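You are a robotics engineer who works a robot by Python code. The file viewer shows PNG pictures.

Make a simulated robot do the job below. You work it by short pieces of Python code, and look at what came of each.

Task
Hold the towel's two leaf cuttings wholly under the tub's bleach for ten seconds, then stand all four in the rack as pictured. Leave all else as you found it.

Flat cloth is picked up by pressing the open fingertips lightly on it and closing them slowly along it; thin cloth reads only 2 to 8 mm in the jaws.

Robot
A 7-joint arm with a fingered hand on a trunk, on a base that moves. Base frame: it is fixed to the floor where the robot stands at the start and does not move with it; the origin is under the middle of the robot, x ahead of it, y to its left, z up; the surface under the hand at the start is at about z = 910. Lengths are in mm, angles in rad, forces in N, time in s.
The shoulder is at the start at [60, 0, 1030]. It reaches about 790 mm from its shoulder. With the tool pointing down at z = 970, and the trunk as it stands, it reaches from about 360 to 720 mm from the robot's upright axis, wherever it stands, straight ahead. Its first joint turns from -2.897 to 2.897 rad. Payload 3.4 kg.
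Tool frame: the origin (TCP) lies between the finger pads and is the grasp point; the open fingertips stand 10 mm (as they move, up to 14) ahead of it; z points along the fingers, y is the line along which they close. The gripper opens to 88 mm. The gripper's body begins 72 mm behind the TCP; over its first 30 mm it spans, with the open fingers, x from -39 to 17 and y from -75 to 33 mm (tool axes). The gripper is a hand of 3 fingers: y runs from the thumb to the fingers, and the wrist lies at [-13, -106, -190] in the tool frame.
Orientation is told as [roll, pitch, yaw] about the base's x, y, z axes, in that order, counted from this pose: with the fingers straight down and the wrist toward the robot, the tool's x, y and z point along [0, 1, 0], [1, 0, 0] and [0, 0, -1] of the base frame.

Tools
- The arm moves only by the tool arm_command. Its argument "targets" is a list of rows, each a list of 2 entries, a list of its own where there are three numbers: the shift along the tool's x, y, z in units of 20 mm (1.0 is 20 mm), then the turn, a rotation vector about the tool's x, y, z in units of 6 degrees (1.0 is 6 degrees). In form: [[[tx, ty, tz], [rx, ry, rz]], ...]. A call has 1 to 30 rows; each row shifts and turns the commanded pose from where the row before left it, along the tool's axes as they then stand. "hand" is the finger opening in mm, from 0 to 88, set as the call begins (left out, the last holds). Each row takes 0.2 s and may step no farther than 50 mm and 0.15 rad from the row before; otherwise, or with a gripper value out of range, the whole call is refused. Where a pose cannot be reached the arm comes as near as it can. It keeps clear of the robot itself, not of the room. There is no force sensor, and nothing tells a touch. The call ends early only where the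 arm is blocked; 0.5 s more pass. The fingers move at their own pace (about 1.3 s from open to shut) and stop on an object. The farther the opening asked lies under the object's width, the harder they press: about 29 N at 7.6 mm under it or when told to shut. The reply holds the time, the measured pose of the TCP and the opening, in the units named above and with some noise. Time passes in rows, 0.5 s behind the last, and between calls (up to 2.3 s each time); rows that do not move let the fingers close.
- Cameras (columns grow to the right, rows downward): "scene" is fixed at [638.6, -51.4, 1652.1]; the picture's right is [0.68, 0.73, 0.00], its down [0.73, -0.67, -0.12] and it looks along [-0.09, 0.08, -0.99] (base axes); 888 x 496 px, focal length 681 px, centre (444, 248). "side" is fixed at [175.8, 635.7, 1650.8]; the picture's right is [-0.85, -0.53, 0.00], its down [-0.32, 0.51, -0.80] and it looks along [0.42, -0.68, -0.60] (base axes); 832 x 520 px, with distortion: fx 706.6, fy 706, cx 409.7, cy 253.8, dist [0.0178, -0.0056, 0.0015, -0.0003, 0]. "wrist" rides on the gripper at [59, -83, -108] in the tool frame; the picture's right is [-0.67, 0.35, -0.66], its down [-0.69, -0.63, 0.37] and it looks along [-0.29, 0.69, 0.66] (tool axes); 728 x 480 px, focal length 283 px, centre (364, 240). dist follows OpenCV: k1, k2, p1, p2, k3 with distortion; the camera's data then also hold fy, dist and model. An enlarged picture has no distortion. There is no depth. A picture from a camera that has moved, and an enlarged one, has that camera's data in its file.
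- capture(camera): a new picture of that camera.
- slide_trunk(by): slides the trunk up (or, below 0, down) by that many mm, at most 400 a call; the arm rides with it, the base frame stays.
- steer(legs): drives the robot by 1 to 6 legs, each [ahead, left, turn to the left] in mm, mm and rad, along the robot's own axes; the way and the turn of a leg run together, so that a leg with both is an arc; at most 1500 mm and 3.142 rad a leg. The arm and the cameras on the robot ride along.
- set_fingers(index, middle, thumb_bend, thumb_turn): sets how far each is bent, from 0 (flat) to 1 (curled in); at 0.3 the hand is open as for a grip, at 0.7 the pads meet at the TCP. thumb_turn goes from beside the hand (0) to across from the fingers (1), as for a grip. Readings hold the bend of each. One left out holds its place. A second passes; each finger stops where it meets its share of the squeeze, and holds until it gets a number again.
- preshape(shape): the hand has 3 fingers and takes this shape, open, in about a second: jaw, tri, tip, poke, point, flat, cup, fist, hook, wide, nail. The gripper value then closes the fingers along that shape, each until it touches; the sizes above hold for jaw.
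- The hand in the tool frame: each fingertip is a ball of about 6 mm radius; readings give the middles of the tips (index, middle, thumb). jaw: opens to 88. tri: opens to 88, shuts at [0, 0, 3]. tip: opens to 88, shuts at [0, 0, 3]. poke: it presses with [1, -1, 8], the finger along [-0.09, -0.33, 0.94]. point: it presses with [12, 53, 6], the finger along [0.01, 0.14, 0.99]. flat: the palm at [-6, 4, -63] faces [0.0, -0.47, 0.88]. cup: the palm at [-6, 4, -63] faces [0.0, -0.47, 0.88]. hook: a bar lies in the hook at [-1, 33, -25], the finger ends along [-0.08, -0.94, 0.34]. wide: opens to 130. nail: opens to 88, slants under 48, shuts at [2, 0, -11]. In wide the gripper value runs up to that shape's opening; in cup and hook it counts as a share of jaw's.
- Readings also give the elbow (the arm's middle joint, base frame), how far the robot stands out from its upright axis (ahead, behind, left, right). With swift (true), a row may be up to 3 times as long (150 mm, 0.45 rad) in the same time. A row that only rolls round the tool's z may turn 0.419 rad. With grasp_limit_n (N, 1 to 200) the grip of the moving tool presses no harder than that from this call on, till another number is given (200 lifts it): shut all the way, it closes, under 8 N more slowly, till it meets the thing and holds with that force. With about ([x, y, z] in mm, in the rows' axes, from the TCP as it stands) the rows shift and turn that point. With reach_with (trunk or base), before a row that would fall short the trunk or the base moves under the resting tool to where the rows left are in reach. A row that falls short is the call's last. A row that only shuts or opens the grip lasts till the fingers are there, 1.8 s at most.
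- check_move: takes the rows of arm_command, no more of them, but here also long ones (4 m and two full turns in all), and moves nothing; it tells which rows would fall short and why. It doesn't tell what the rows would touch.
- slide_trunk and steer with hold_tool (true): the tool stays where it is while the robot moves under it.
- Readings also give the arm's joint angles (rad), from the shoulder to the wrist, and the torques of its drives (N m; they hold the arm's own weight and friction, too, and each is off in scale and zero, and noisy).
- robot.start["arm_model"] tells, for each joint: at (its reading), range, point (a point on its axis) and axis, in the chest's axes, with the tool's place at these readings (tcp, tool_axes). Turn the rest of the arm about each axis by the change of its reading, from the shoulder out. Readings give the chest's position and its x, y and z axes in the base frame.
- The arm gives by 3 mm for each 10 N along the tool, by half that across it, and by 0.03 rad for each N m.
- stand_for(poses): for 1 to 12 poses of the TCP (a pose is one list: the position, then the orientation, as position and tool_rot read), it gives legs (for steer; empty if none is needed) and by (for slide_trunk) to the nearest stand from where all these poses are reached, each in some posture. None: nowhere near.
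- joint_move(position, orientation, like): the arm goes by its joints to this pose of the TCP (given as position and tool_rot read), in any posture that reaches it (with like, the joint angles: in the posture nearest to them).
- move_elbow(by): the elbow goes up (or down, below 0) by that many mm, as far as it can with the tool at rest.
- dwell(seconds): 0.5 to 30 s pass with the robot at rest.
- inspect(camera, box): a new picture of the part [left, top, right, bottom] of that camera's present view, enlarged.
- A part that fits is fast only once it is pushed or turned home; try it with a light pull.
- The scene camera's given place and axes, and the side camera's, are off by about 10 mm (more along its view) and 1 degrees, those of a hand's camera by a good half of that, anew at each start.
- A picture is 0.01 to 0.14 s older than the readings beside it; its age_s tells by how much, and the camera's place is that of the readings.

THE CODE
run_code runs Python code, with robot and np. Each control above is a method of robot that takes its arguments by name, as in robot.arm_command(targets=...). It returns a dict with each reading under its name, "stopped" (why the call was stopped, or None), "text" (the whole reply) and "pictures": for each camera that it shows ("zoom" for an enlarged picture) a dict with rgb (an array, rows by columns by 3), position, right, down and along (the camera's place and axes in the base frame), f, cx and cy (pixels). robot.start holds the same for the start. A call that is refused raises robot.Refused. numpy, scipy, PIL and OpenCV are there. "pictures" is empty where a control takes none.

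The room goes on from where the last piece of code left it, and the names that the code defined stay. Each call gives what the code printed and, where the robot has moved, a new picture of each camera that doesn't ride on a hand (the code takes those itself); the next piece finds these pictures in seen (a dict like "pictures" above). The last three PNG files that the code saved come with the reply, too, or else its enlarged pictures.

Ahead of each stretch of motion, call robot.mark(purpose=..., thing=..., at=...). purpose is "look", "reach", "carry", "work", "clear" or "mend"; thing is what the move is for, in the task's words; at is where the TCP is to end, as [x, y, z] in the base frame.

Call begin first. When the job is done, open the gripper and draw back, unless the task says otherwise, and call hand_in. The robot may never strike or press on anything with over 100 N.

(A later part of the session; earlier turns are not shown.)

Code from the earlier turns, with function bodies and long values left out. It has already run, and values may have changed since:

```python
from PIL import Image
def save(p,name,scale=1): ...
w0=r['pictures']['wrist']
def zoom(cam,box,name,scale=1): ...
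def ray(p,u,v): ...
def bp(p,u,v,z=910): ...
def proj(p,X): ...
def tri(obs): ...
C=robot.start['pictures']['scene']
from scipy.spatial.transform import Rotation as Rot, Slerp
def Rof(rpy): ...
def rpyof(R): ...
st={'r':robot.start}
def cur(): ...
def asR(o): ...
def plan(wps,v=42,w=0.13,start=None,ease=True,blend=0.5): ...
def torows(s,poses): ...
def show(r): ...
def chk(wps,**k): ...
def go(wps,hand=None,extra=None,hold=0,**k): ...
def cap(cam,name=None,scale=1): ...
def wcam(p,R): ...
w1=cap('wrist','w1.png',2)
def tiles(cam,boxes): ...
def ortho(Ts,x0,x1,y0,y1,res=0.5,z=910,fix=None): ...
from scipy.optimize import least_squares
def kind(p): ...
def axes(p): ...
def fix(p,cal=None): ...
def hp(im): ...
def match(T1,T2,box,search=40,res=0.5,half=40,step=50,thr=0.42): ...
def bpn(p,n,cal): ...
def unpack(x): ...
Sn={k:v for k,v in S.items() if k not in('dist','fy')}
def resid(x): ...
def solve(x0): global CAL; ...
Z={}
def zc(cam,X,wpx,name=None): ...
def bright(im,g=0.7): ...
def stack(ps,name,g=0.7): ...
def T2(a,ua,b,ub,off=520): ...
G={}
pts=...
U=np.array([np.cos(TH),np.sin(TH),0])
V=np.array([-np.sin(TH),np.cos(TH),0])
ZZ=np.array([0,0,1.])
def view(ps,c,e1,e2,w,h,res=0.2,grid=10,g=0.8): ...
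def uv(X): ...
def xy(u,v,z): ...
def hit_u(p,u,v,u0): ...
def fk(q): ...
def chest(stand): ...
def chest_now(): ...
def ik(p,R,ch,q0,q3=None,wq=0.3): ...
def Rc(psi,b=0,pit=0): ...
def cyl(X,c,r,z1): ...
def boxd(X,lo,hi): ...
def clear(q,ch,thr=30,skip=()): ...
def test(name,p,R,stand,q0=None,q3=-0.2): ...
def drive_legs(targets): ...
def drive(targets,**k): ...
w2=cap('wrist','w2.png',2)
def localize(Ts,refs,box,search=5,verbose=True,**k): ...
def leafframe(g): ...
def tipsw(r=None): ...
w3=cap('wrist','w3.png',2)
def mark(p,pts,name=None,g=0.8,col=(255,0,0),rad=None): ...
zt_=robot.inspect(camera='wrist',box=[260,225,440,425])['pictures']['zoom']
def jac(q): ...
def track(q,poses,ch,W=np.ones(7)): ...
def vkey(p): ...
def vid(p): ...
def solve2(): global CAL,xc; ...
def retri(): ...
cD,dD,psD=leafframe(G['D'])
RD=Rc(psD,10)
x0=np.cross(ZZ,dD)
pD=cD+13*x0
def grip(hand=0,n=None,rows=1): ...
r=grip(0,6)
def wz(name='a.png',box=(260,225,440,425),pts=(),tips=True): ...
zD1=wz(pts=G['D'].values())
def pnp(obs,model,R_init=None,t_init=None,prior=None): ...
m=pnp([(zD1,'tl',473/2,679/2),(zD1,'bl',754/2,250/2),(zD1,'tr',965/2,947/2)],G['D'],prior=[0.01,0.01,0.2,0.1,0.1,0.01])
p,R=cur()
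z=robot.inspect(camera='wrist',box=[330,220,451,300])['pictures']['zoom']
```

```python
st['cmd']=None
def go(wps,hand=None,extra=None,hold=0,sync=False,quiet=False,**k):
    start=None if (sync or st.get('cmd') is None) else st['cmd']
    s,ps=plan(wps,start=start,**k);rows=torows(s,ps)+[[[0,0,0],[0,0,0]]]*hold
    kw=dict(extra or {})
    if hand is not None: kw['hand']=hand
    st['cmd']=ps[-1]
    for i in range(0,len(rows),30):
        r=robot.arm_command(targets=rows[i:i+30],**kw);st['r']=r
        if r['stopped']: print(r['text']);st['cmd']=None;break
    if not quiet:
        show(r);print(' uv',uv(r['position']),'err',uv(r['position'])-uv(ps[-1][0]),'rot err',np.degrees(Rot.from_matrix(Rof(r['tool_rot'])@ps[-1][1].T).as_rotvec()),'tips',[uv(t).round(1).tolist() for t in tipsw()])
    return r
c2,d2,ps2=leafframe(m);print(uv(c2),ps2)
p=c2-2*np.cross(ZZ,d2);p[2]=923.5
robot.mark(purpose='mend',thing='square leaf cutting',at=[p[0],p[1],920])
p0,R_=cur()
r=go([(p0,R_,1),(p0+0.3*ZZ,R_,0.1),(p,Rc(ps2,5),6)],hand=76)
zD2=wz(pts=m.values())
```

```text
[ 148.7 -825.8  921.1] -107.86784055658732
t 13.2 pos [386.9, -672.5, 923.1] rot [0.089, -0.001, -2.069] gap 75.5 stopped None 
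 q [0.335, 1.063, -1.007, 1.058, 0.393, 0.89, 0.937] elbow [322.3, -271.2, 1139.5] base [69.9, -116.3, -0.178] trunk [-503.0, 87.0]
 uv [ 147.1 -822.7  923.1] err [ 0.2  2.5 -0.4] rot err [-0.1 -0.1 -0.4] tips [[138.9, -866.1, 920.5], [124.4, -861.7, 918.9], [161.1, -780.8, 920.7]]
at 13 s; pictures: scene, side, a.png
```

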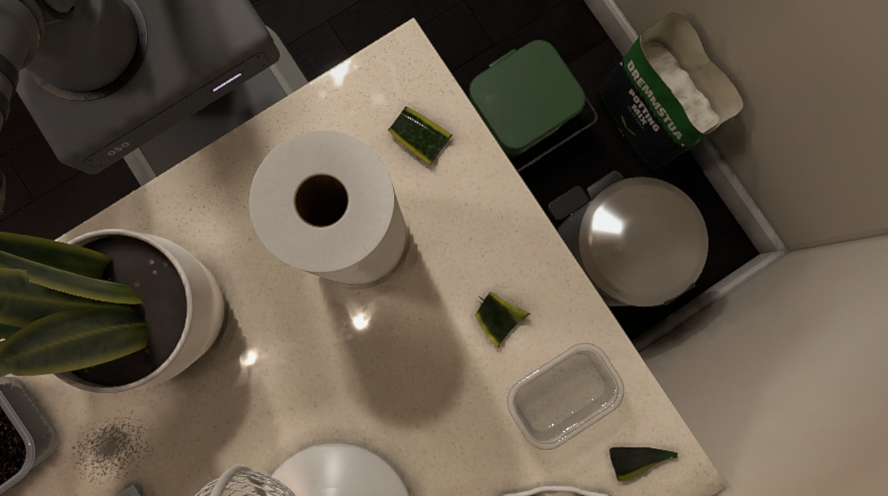

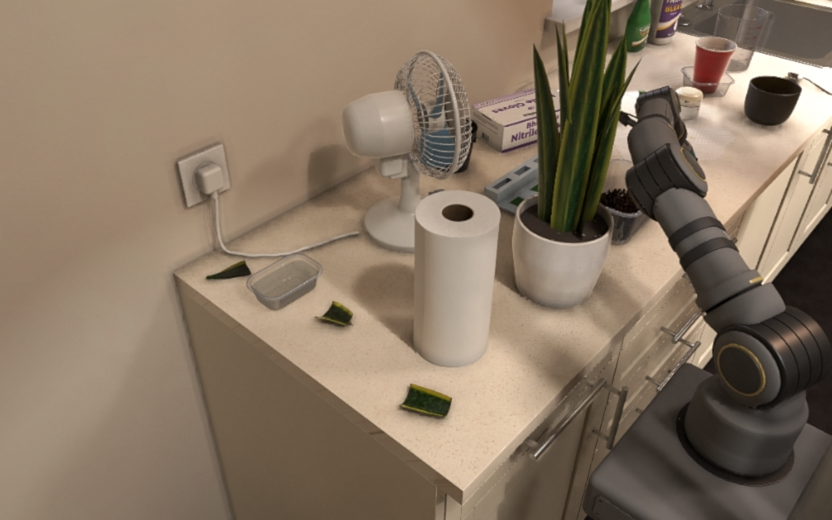

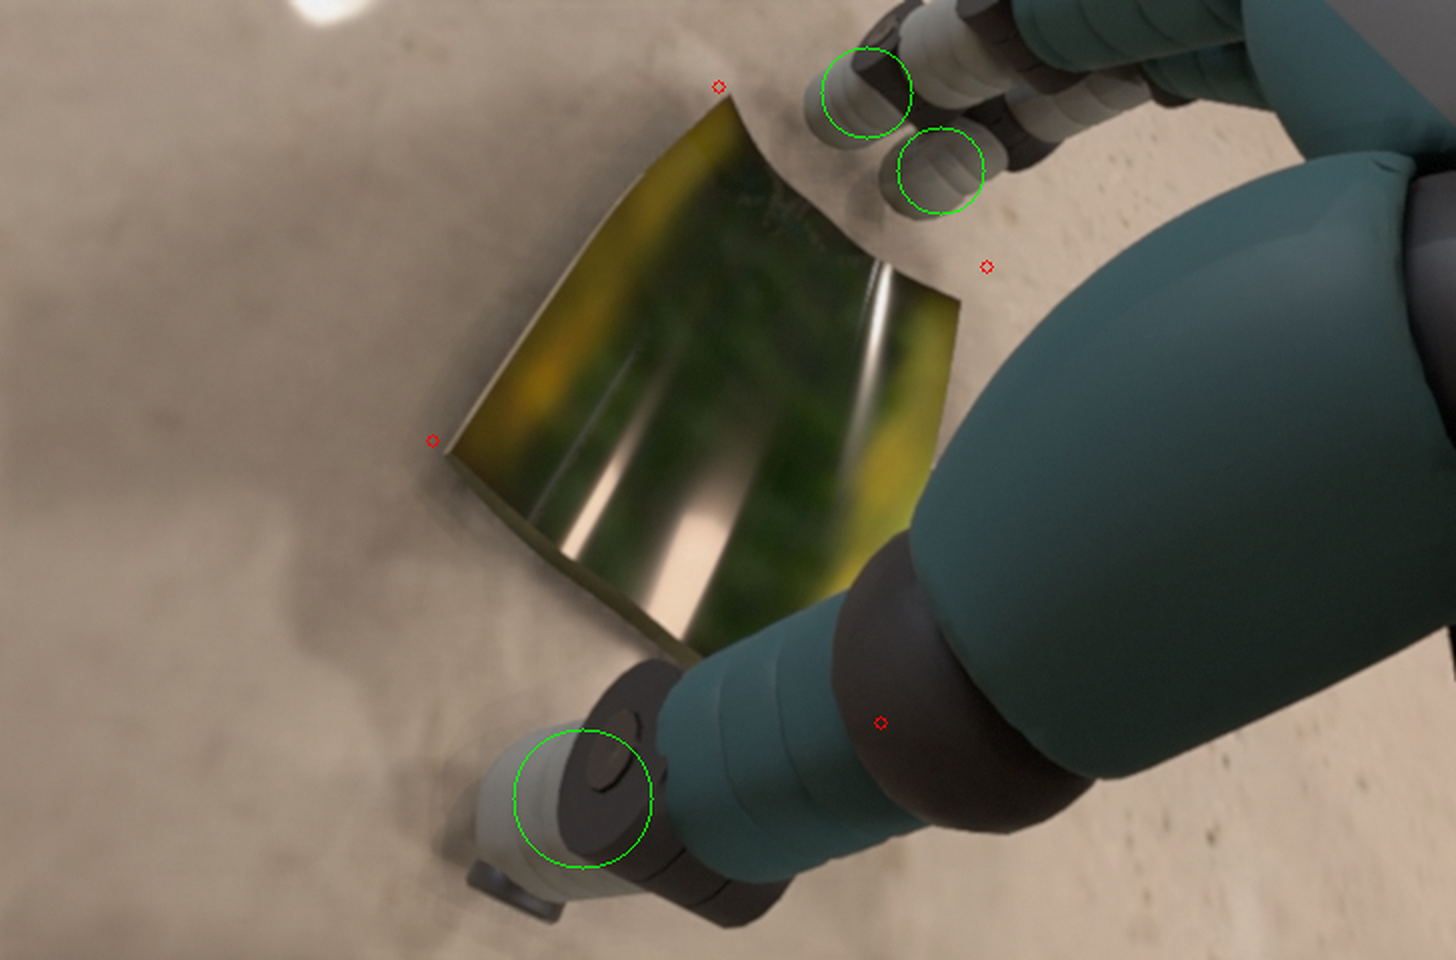

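```python
# nominal mount from the start readings
Rs_=Rof(robot.start['tool_rot']);MNT=Rs_.T@axes(w0);MNT_p=Rs_.T@(w0['position']-np.array(robot.start['position']));print(MNT_p)
def toolpose(p):
    R=axes(p)@MNT.T;return np.array(p['position'])-R@MNT_p,R
def settle():
    p=robot.capture(camera='wrist')['pictures']['wrist'];P,R=toolpose(p);r=dict(st['r']);r['position']=P.tolist();r['tool_rot']=rpyof(R).tolist();st['r']=r;return P,R
P,R=settle();print(uv(P),'cmd',uv(st['cmd'][0]),[uv(t) for t in tipsw()],st['r']['fingertips'])
m=pnp([(zD2,'tl',447/2,453/2),(zD2,'bl',731/2,94/2),(zD2,'br',961/2,301/2)],G['D'],prior=[0.01,0.01,0.5,0.3,0.3,0.01])
for k in m: print(k,uv(m[k]),R.T@(m[k]-P))
c2,d2,ps2=leafframe(m);print(uv(c2),ps2)
```

```text
[  58.4  -81.4 -109. ]
[ 150.  -820.4  921.7] cmd [ 146.8 -825.2  923.5] [array([ 142. , -863.9,  919. ]), array([ 127.5, -859.5,  917.5]), array([ 164. , -778.5,  919.4])] [[5.6, 43.8, 3.2], [-9.6, 44.1, 3.4], [0.0, -44.2, 2.4]]
pnp res mm [0.02, -0.01, -0.06, -0.02, 0.05, 0.03] x [6.16, 10.59, -0.04, -0.19, -0.18, 0.66]
tl [ 180.2 -804.9  919.6] [ 23.6 -24.1   4.3]
bl [ 158.1 -856.   920. ] [18.5 31.3  3.4]
tr [ 132.6 -789.3  919.8] [-26.3 -24.2  -0.4]
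br [ 120.4 -843.8  919.7] [-21.   31.4   0.1]
[ 147.8 -823.5  919.8] -107.98632009999606
at 13 s; pictures: none, as the robot has not moved
```

```python
np.set_printoptions(precision=2,suppress=True)
for n,p,pos,rot in [('w0',w0,[301.9,-249.7,1042.8],[0.001,-0.001,0.001]),('w1',w1,[302.3,-528.7,1110.2],[0.003,-0.249,-0.398]),('w2',w2,[271.9,-692.0,1111.1],[0.004,-0.251,-0.576]),('w3',w3,[391.2,-689.7,950.6],[0.176,-0.005,-2.085]),('D1',zD1,[394.2,-691.7,923.3],[0.175,0.002,-2.085]),('D2',zD2,[386.9,-672.5,923.1],[0.089,-0.001,-2.069])]:
    R=Rof(rot);print(n,R.T@(p['position']-np.array(pos)),np.degrees(Rot.from_matrix(R.T@axes(p)@MNT.T).as_rotvec()),p['age_s'])
for i in range(3):
    p=cap('wrist');print(p['position'],p['along'],p['age_s'])
print(zD2['position'])
print(robot.check_move(targets=[[[0,0,0],[0,0,0]]]))
```

```text
w0 [  58.39  -81.43 -109.02] [0. 0. 0.] 0.016
w1 [  58.87  -83.5  -109.38] [ 0.05  0.16 -0.13] 0.025
w2 [  61.16  -82.97 -107.64] [ 0.05  0.07 -0.12] 0.013
w3 [  59.89  -84.18 -109.12] [-0.05 -0.1   0.  ] 0.035
D1 [  58.93  -84.38 -109.55] [ 0.1   0.22 -0.08] 0.041
D2 [  60.09  -84.5  -107.67] [ 0.11  0.04 -0.16] 0.016
[ 471.5 -622.2 1035.6] [-0.53 -0.5  -0.68] 0.016
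[ 471.5 -622.2 1035.6] [-0.53 -0.5  -0.68] 0.016
[ 471.5 -622.2 1035.6] [-0.53 -0.5  -0.68] 0.016
[ 471.5 -622.2 1035.6]
{'stopped': None, 'text': 'every row is in reach\nfingertips at the last pose, as now bent (base frame): [[370.0, -715.0, 921.0], [358.0, -708.0, 919.0], [408.0, -635.0, 921.0]]', 'every row is in reach': '', 'fingertips at the last pose, as now bent (base frame)': [[370.0, -715.0, 921.0], [358.0, -708.0, 919.0], [408.0, -635.0, 921.0]], 'pictures': {}}
at 13 s; pictures: scene, side
```

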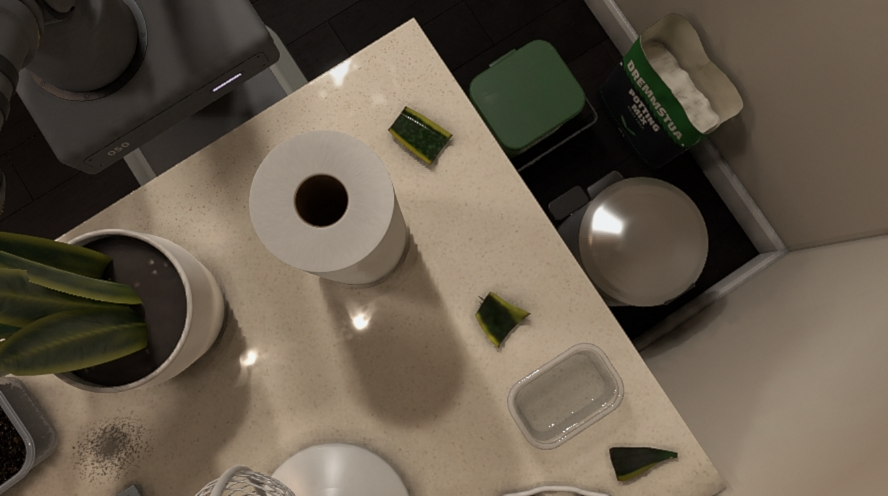

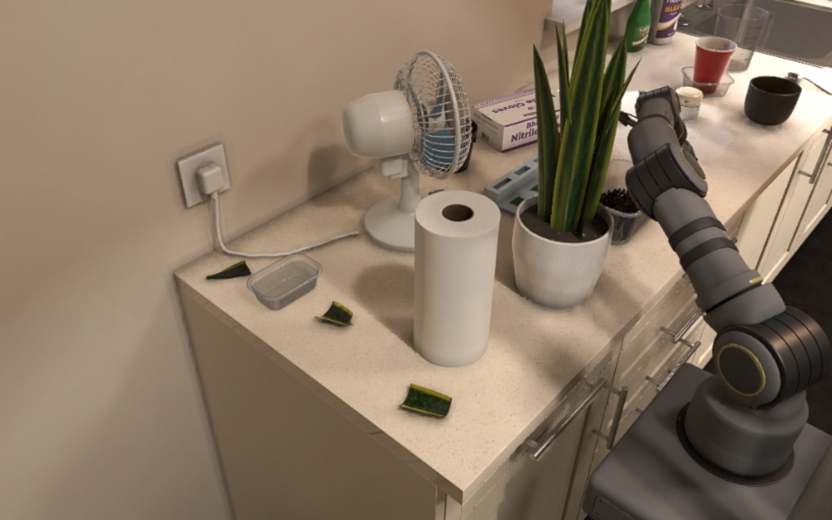

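```python
MNT_p=np.array([59.2,-83.2,-108.4]);MNT=Rot.from_rotvec(np.radians([0.04,0.06,-0.08])).as_matrix()@MNT
def tw_(p,t): P,R=toolpose(p);return P+R@np.array(t,float)
PT=[(Sn,tw_(w0,(5,49.3,2)),(624.9,241.8),1.0),(Sn,tw_(w0,(0,-50,1)),(693.7,262.0),1.0),(C,tw_(w0,(5,49.3,2)),(49.5,222.5),1.5),
    (zt_,tw_(zt_,(5,41.9,2.8)),(851/2,107/2),3.0),(zt_,tw_(zt_,(-9,42.3,3.4)),(919/2,186/2),3.0)]
solve2();retri()
P,R=settle();print(uv(P),[uv(t) for t in tipsw()])
m=pnp([(zD2,'tl',447/2,453/2),(zD2,'bl',731/2,94/2),(zD2,'br',961/2,301/2)],G['D'],prior=[0.01,0.01,0.5,0.3,0.3,0.01])
for k in m: print(k,uv(m[k]),R.T@(m[k]-P))
c2,d2,ps2=leafframe(m)
p=c2+1.0*np.cross(ZZ,d2);p[2]=919.8
print(uv(p)-uv(P))
def goto(wps,**k):
    settle();r=go(wps,sync=True,quiet=True,**k);P,R=settle();q=wps[-1]
    print('t',r['t'],'stopped',r['stopped'],'gap',r['finger_gap'],'q',r['joint angles'],'\n uv',uv(P),'err',uv(P)-uv(q[0]),'rot err',np.degrees(Rot.from_matrix(R@asR(q[1]).T).as_rotvec()),'elbow',uv(r['elbow']).round(),'\n tips',[uv(t).round(1).tolist() for t in tipsw()],'tq',r['joint torques']);return r
r=goto([(p,Rc(ps2,4))],ease=False)
r=grip(0,6);settle()
zD3=wz(pts=m.values())
```

```text
[1.47, 1.34, -0.44, -1.47, 1.29, 0.92, -0.37, -0.57, 0.7, -0.13, 0.3, -0.45, -0.09, -1.25, 0.53, 0.65, 0.24, -0.93, 0.05] 910.1550436102651
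[[ 0.3 -0.3 -0.4 -0.3 -0.4 -0.3]
 [ 0.1 -0.3  0.6  0.1  0.3  0.1]
 [-0.2  0.   0.1 -0.   0.2 -0.3]
 [ 0.2  0.2 -0.   0.   0.1  0.3]]
[[-1.0, -0.3], [0.4, -0.4], [-0.6, 0.9], [-0.9, 0.7], [-0.8, -2.2]]
[ 148.44 -821.75  922.39] [array([ 140.36, -865.19,  919.69]), array([ 125.89, -860.76,  918.15]), array([ 162.42, -779.82,  920.  ])]
pnp res mm [0.01, -0.01, -0.05, -0.01, 0.04, 0.02] x [5.72, 10.25, -0.03, -0.22, -0.16, 0.61]
tl [ 179.86 -805.41  919.6 ] [ 24.41 -25.32   4.97]
bl [ 157.69 -856.41  920.05] [19.31 30.05  4.06]
tr [ 132.29 -789.67  919.79] [-25.48 -25.44   0.35]
br [ 120.02 -844.13  919.77] [-20.18  30.13   0.83]
[-0.03 -2.47 -2.59]
t 14.0 stopped None gap 75.0 q [0.354, 1.084, -1.005, 1.018, 0.386, 0.918, 0.939] 
 uv [ 147.05 -825.26  919.92] err [-1.36 -1.04  0.12] rot err [ 0.03  0.35 -0.03] elbow [  12. -443. 1139.] 
 tips [[138.9, -868.7, 917.2], [124.4, -864.3, 916.0], [160.9, -783.3, 917.4]] tq [0.48, -11.9, -3.51, -3.07, -0.23, -0.23, -0.04]
t 15.9 pos [387.0, -674.9, 920.8] rot [0.064, -0.001, -2.069] gap 49.9 stopped None 
 q [0.356, 1.086, -1.004, 1.012, 0.386, 0.923, 0.937] elbow [321.9, -274.5, 1133.1] base [69.9, -116.3, -0.178] trunk [-503.0, 87.0]
[[4.4, 31.0, 4.3], [-9.1, 32.5, 3.1], [-0.1, -29.8, 2.9]] [0.47, 0.46, 0.47, 1.0] [array([ 142.3 , -855.95,  916.82]), array([ 128.97, -853.14,  917.16]), array([ 156.99, -796.78,  917.87])]
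at 16 s; pictures: scene, side, a.png
```

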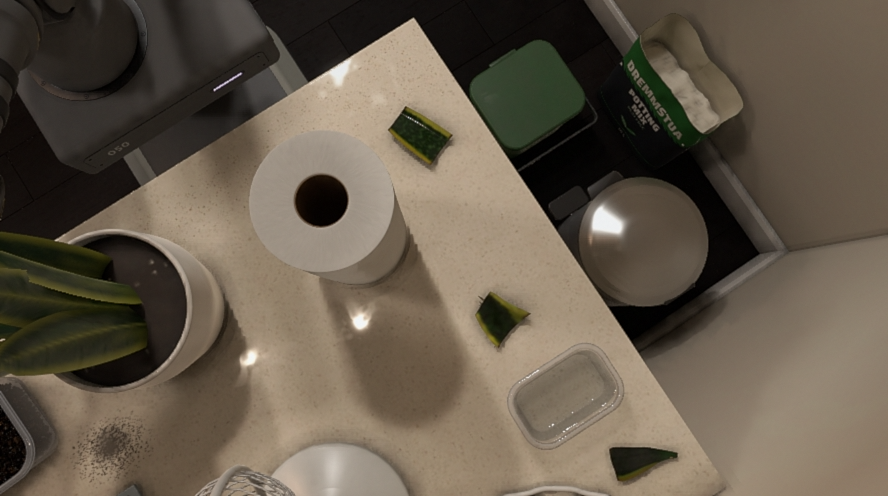

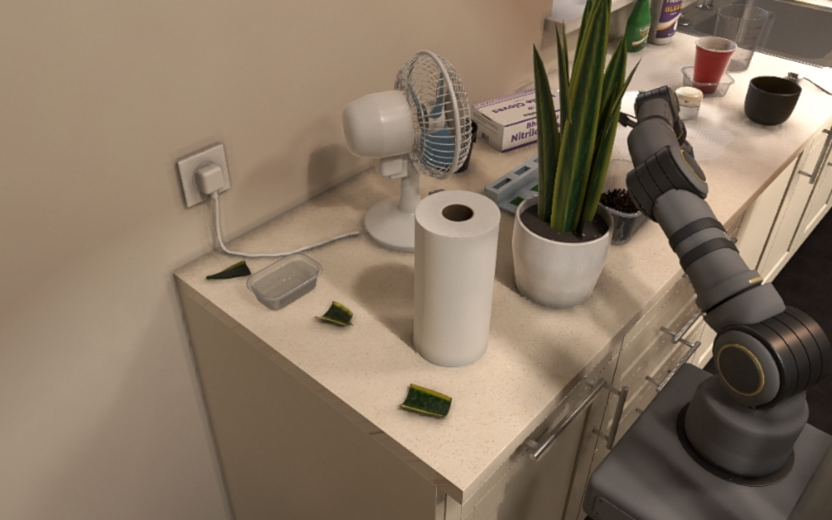

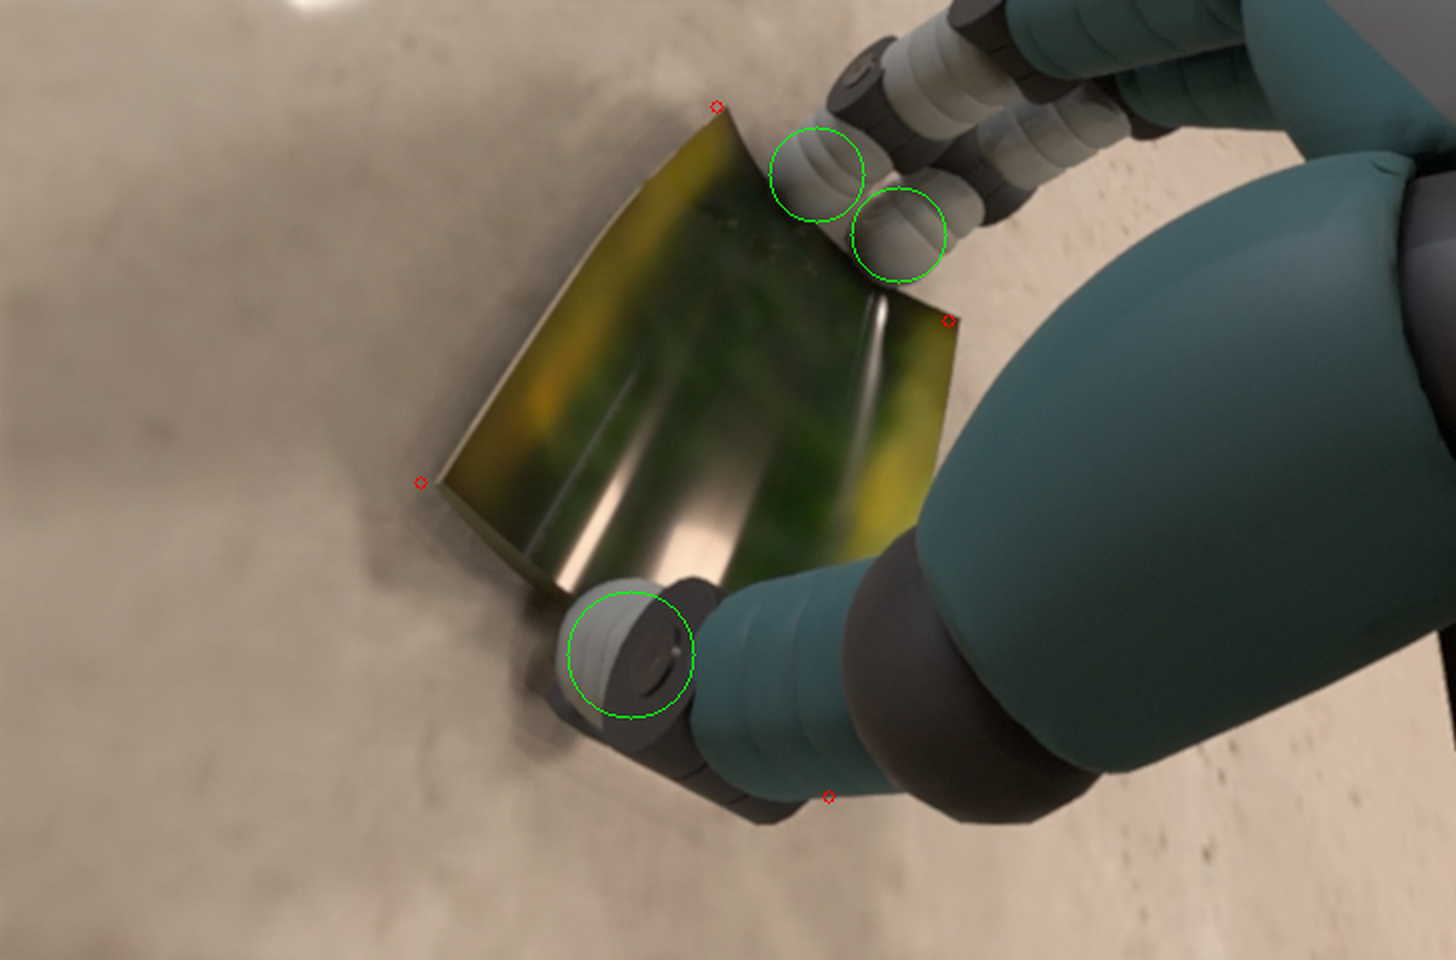

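```python
P,R=settle()
m=pnp([(zD3,'tl',439/2,482/2),(zD3,'bl',727/2,106/2),(zD3,'br',960/2,319/2)],G['D'],prior=[0.01,0.01,0.3,0.1,0.1,0.01])
for k in m: print(k,uv(m[k]),R.T@(m[k]-P))
robot.mark(purpose='carry',thing='square leaf cutting',at=xy(436,-96,990).tolist())
r=goto([(P+16*ZZ,R,8),(P+40*ZZ,R,15)])
print(r['fingertips'])
zD4=wz()
```

```text
pnp res mm [-0.04, -0.01, 0.08, 0.11, -0.06, -0.09] x [4.08, 9.95, 0.29, -0.06, -0.0, 0.74]
tl [ 178.22 -805.85  919.8 ] [ 24.26 -28.68   3.09]
bl [ 156.27 -856.95  920.17] [19.38 26.72  2.48]
tr [ 130.58 -790.32  920.34] [-25.71 -28.57  -0.62]
br [ 118.55 -844.84  920.17] [-20.16  26.98  -0.02]
t 17.5 stopped None gap 14.6 q [0.375, 1.037, -1.018, 0.944, 0.367, 1.014, 0.922] 
 uv [ 147.23 -825.02  960.24] err [ 1.15  0.46 -1.14] rot err [ 0.02 -0.09  0.06] elbow [  -1. -446. 1149.] 
 tips [[148.7, -838.2, 956.6], [134.4, -838.0, 956.5], [152.2, -811.9, 957.2]] tq [-0.04, -13.09, -3.9, -3.51, -0.31, -0.32, 0.01]
[[5.3, 12.1, 4.0], [-8.4, 16.3, 3.2], [0.4, -14.0, 3.1]]
at 18 s; pictures: scene, side, a.png
```

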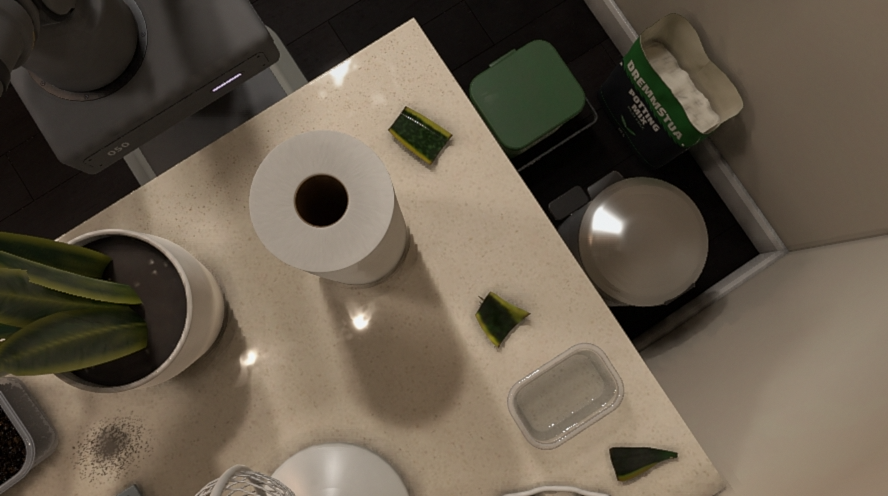

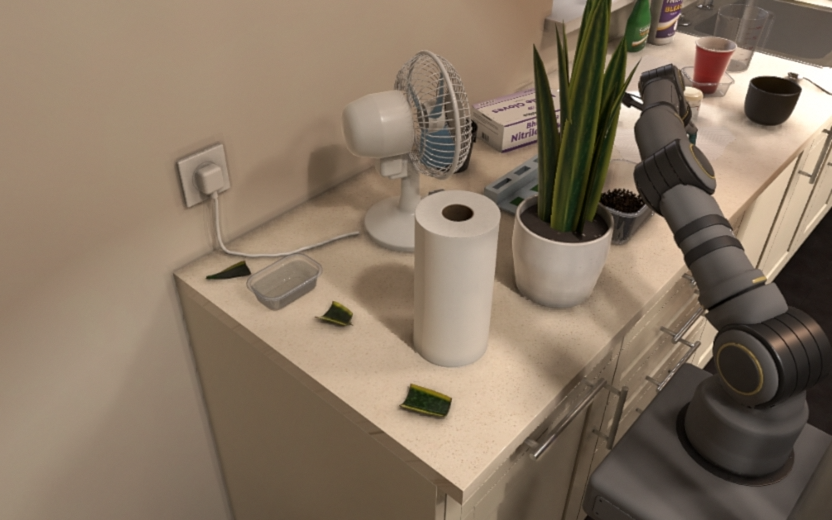

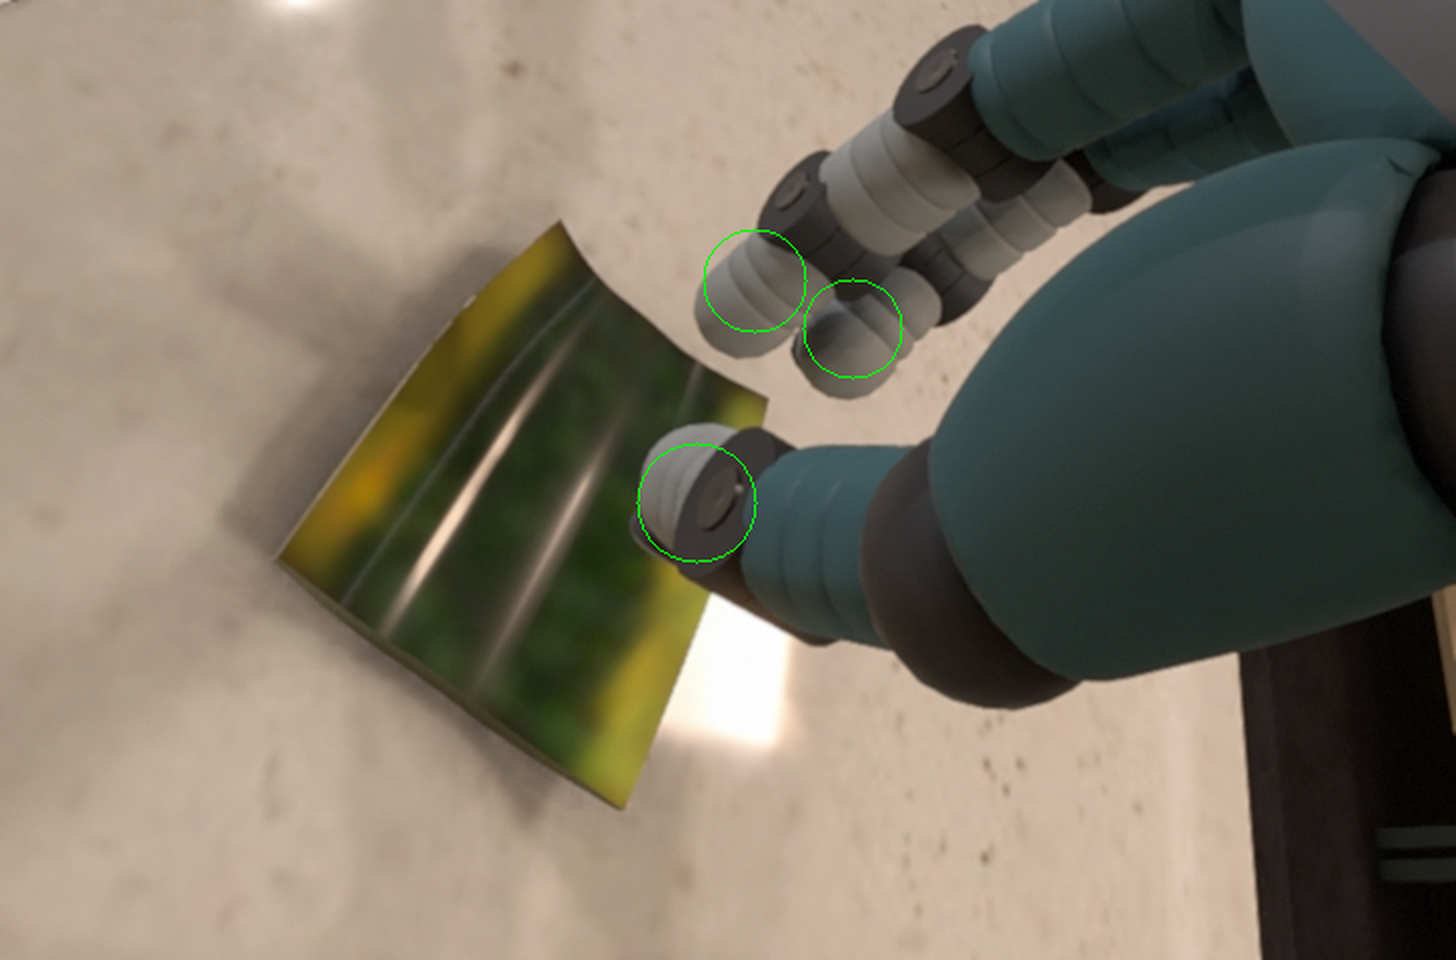

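```python
mD=pnp([(zD4,'tl',276/2,558/2),(zD4,'bl',560/2,221/2),(zD4,'br',768/2,399/2),(zD4,'tr',624/2,809/2)],G['D'],prior=[0.01,0.01,0.3,0.1,0.1,0.01])
for k in mD: print(k,uv(mD[k]))
g0={}
for k,obs in dict(tl=[(Z['Dw2'],329,26),(Z['Dw'],314,25),(Z['Ds'],167,218)],bl=[(Z['Dw2'],581,240),(Z['Dw'],479,224),(Z['Ds'],430,151)],tr=[(Z['Dw2'],113,220),(Z['Dw'],213,205)],br=[(Z['Dw2'],453,407),(Z['Ds'],604,257)]).items():
    g0[k]=tri([(fix(p),u,v) for p,u,v in obs])[0]
def endviews(views,name,res=0.1):
    rows=[]
    for p,g in views:
        c,d,_=leafframe(g);x=np.cross(ZZ,d);row=[]
        for e in ('t','b'):
            q=(g[e+'l']+g[e+'r'])/2;q[2]=920
            row.append(view([p],q,x,ZZ,64,26,res,grid=5,g=0.55))
        rows.append(np.hstack(row))
    Image.fromarray(np.vstack(rows)).save(name)
endviews([(Z['Ds'],g0),(Z['Dw'],g0),(zD4,mD),(zD2,m)],'a.png')
endviews([(Z['As'],G['A']),(Z['Ac'],G['A']),(Z['Bs'],G['B']),(Z['Cs'],G['C'])],'b.png')
ims=[]
for p,g in [(Z['Dw2'],g0),(zD4,mD),(Z['Ac'],G['A']),(Z['Bc'],G['B'])]:
    c,d,_=leafframe(g);c[2]=914;ims.append(view([p],c,np.cross(ZZ,d),-d,64,76,0.18,grid=5,g=0.6))
Image.fromarray(np.hstack(ims)).save('c.png')
```

```text
pnp res mm [-0.01, -0.05, 0.02, -0.0, -0.02, -0.07, 0.03, 0.11] x [5.18, 10.31, -0.37, -0.27, -0.03, 0.68]
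tl [ 179.27 -805.37  919.08]
bl [ 157.21 -856.42  919.75]
tr [ 131.67 -789.74  919.41]
br [ 119.52 -844.22  919.58]
at 18 s; pictures: a.png, b.png, c.png
```

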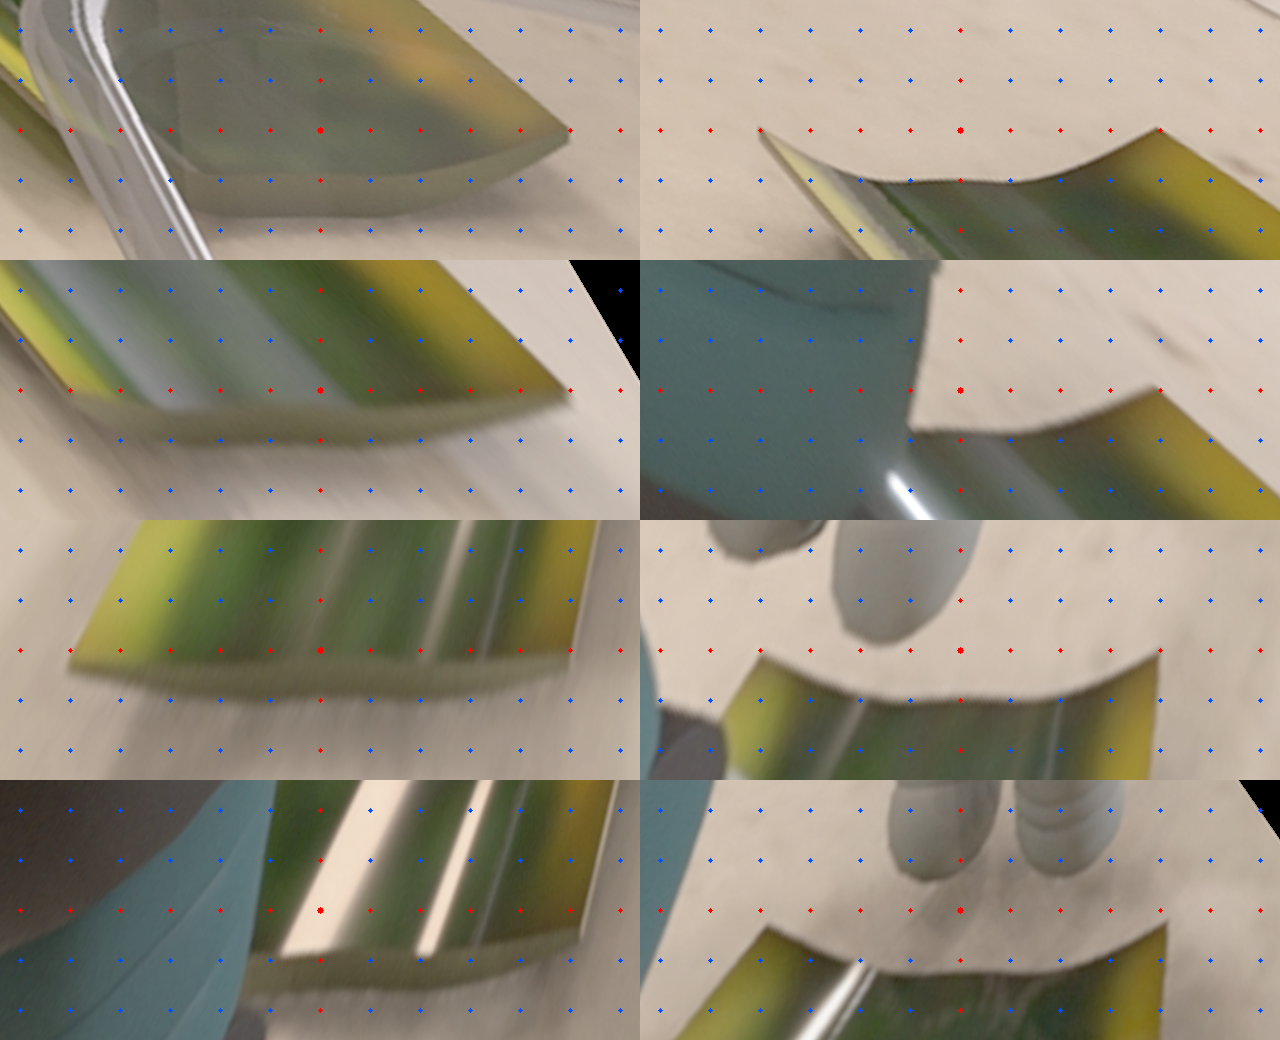

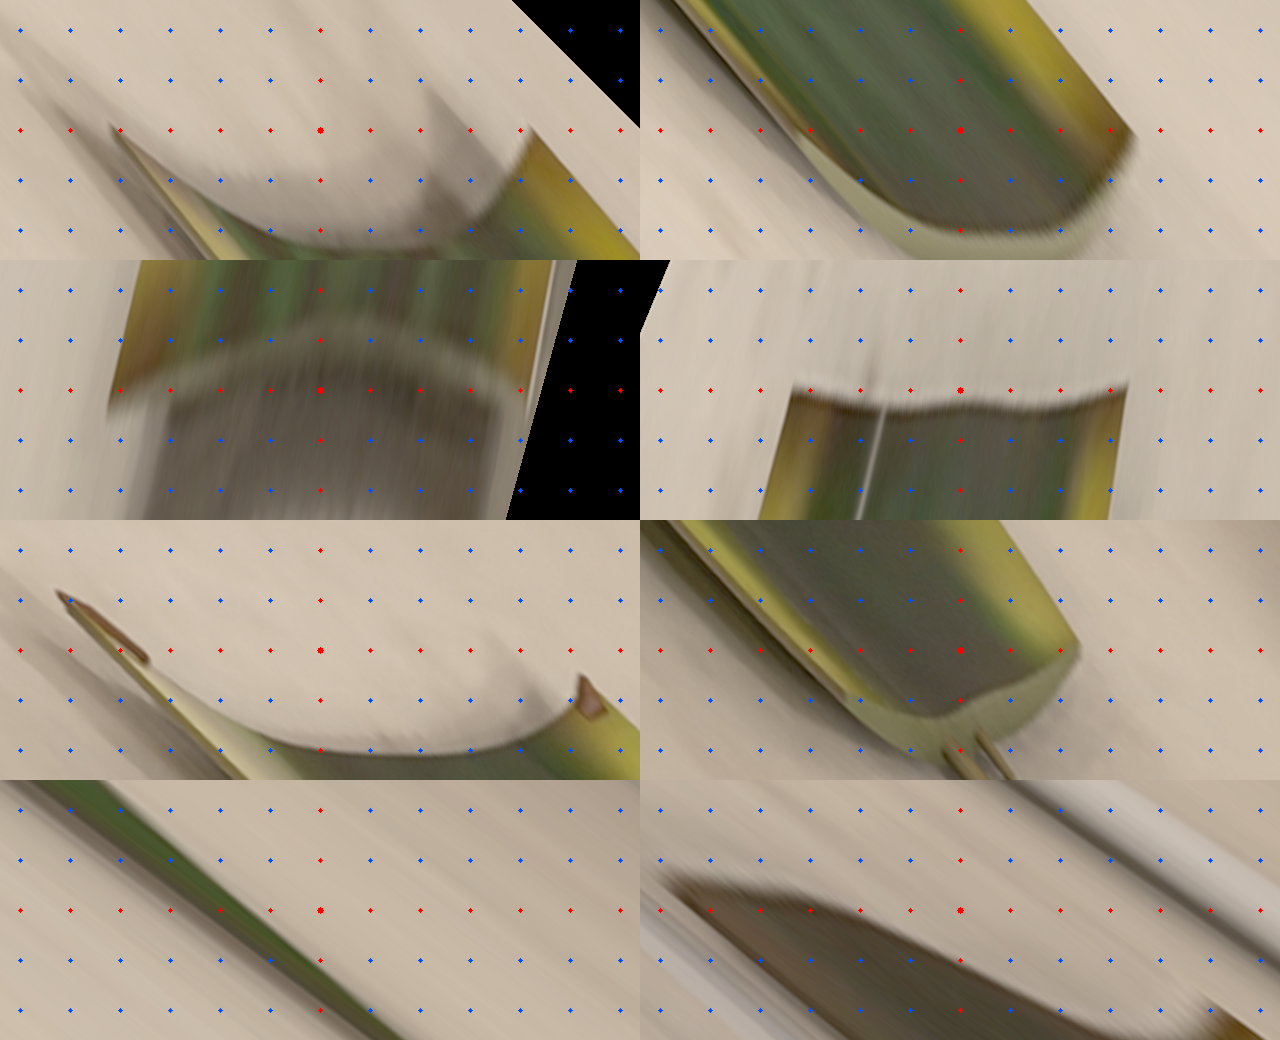

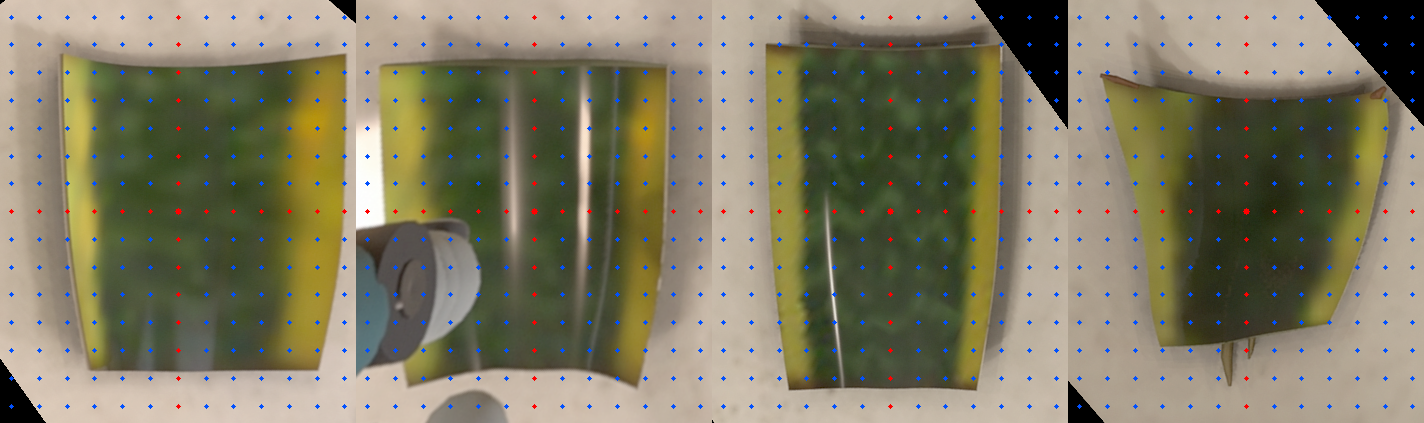

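```python
c2,d2,ps2=leafframe(mD);p=c2+11.5*np.cross(ZZ,d2)+0.5*d2;p[2]=918.2;RD=Rc(ps2,0)
robot.mark(purpose='mend',thing='square leaf cutting',at=p.tolist())
r=goto([(p+24*ZZ,RD,4.5),(p,RD,9)],hand=68)
print(r['fingertips'])
zD5=wz(pts=mD.values())
```

```text
t 20.2 stopped None gap 69.9 q [0.424, 1.166, -0.993, 0.813, 0.356, 1.052, 0.974] 
 uv [ 158.84 -827.94  919.56] err [1.14 0.02 1.36] rot err [-0.61  0.04 -0.15] elbow [   9. -460. 1116.] 
 tips [[151.2, -867.9, 916.4], [137.4, -862.9, 916.7], [171.7, -790.5, 916.5]] tq [-0.08, -11.13, -2.69, -2.0, 0.0, -0.02, -0.02]
[[5.1, 40.3, 3.6], [-9.5, 39.8, 3.2], [0.6, -39.6, 2.7]]
at 20 s; pictures: scene, side, a.png
```

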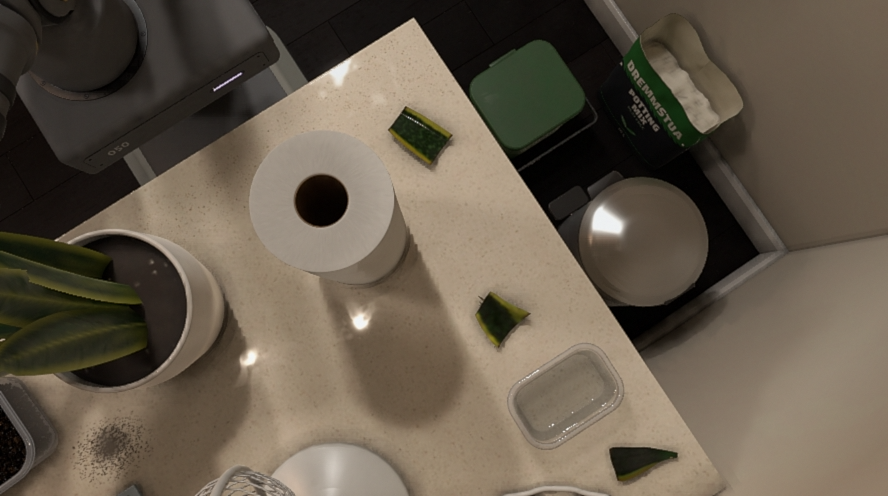

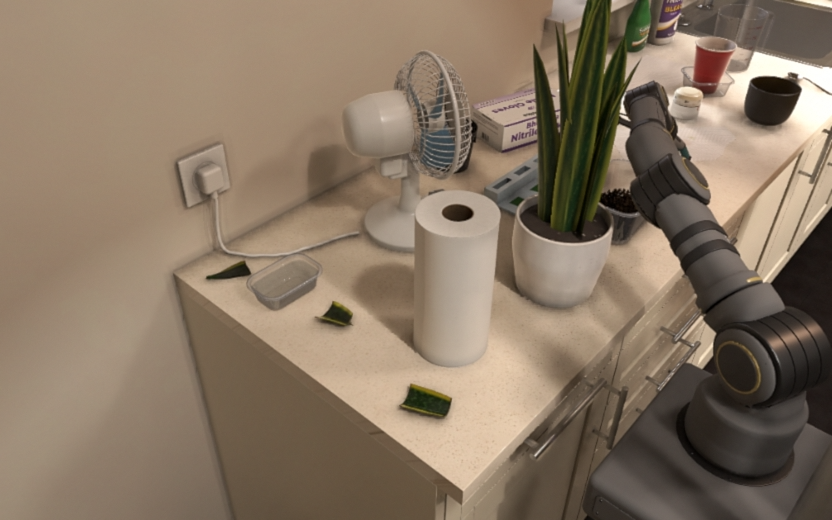

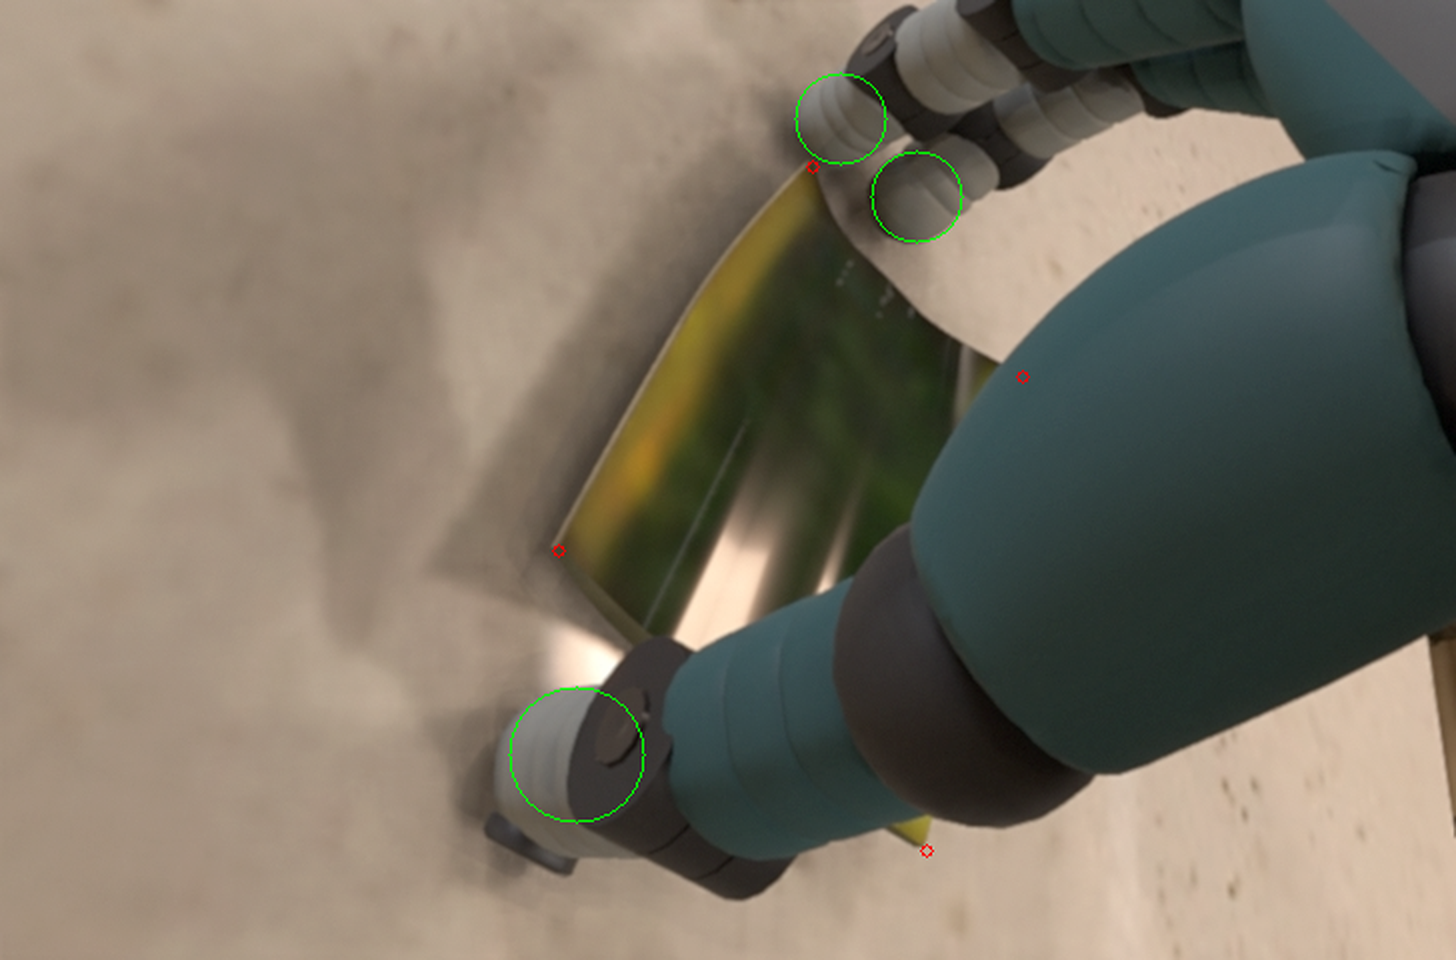

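```python
r=grip(0,6);P,R=settle();print(uv(P),[uv(t) for t in tipsw()],r['joint torques'])
zD6=wz(pts=mD.values())
```

```text
t 21.1 pos [395.9, -679.8, 920.5] rot [0.004, -0.002, -2.065] gap 62.0 stopped None 
 q [0.428, 1.162, -0.99, 0.81, 0.36, 1.056, 0.97] elbow [314.8, -289.9, 1114.7] base [69.9, -116.3, -0.178] trunk [-503.0, 87.0]
[[5.0, 33.6, 4.5], [-9.1, 35.1, 2.3], [0.2, -34.9, 3.8]] [0.45, 0.43, 0.41, 0.99] [array([ 151.59, -861.79,  916.09]), array([ 137.71, -858.85,  918.23]), array([ 168.21, -795.16,  916.63])]
[ 158.68 -826.32  919.92] [array([ 153.03, -859.82,  915.47]), array([ 139.15, -856.87,  917.59]), array([ 169.72, -793.21,  916.09])] [0.97, -11.01, -2.68, -1.81, -0.25, -0.11, -0.07]
at 21 s; pictures: scene, side, a.png
```

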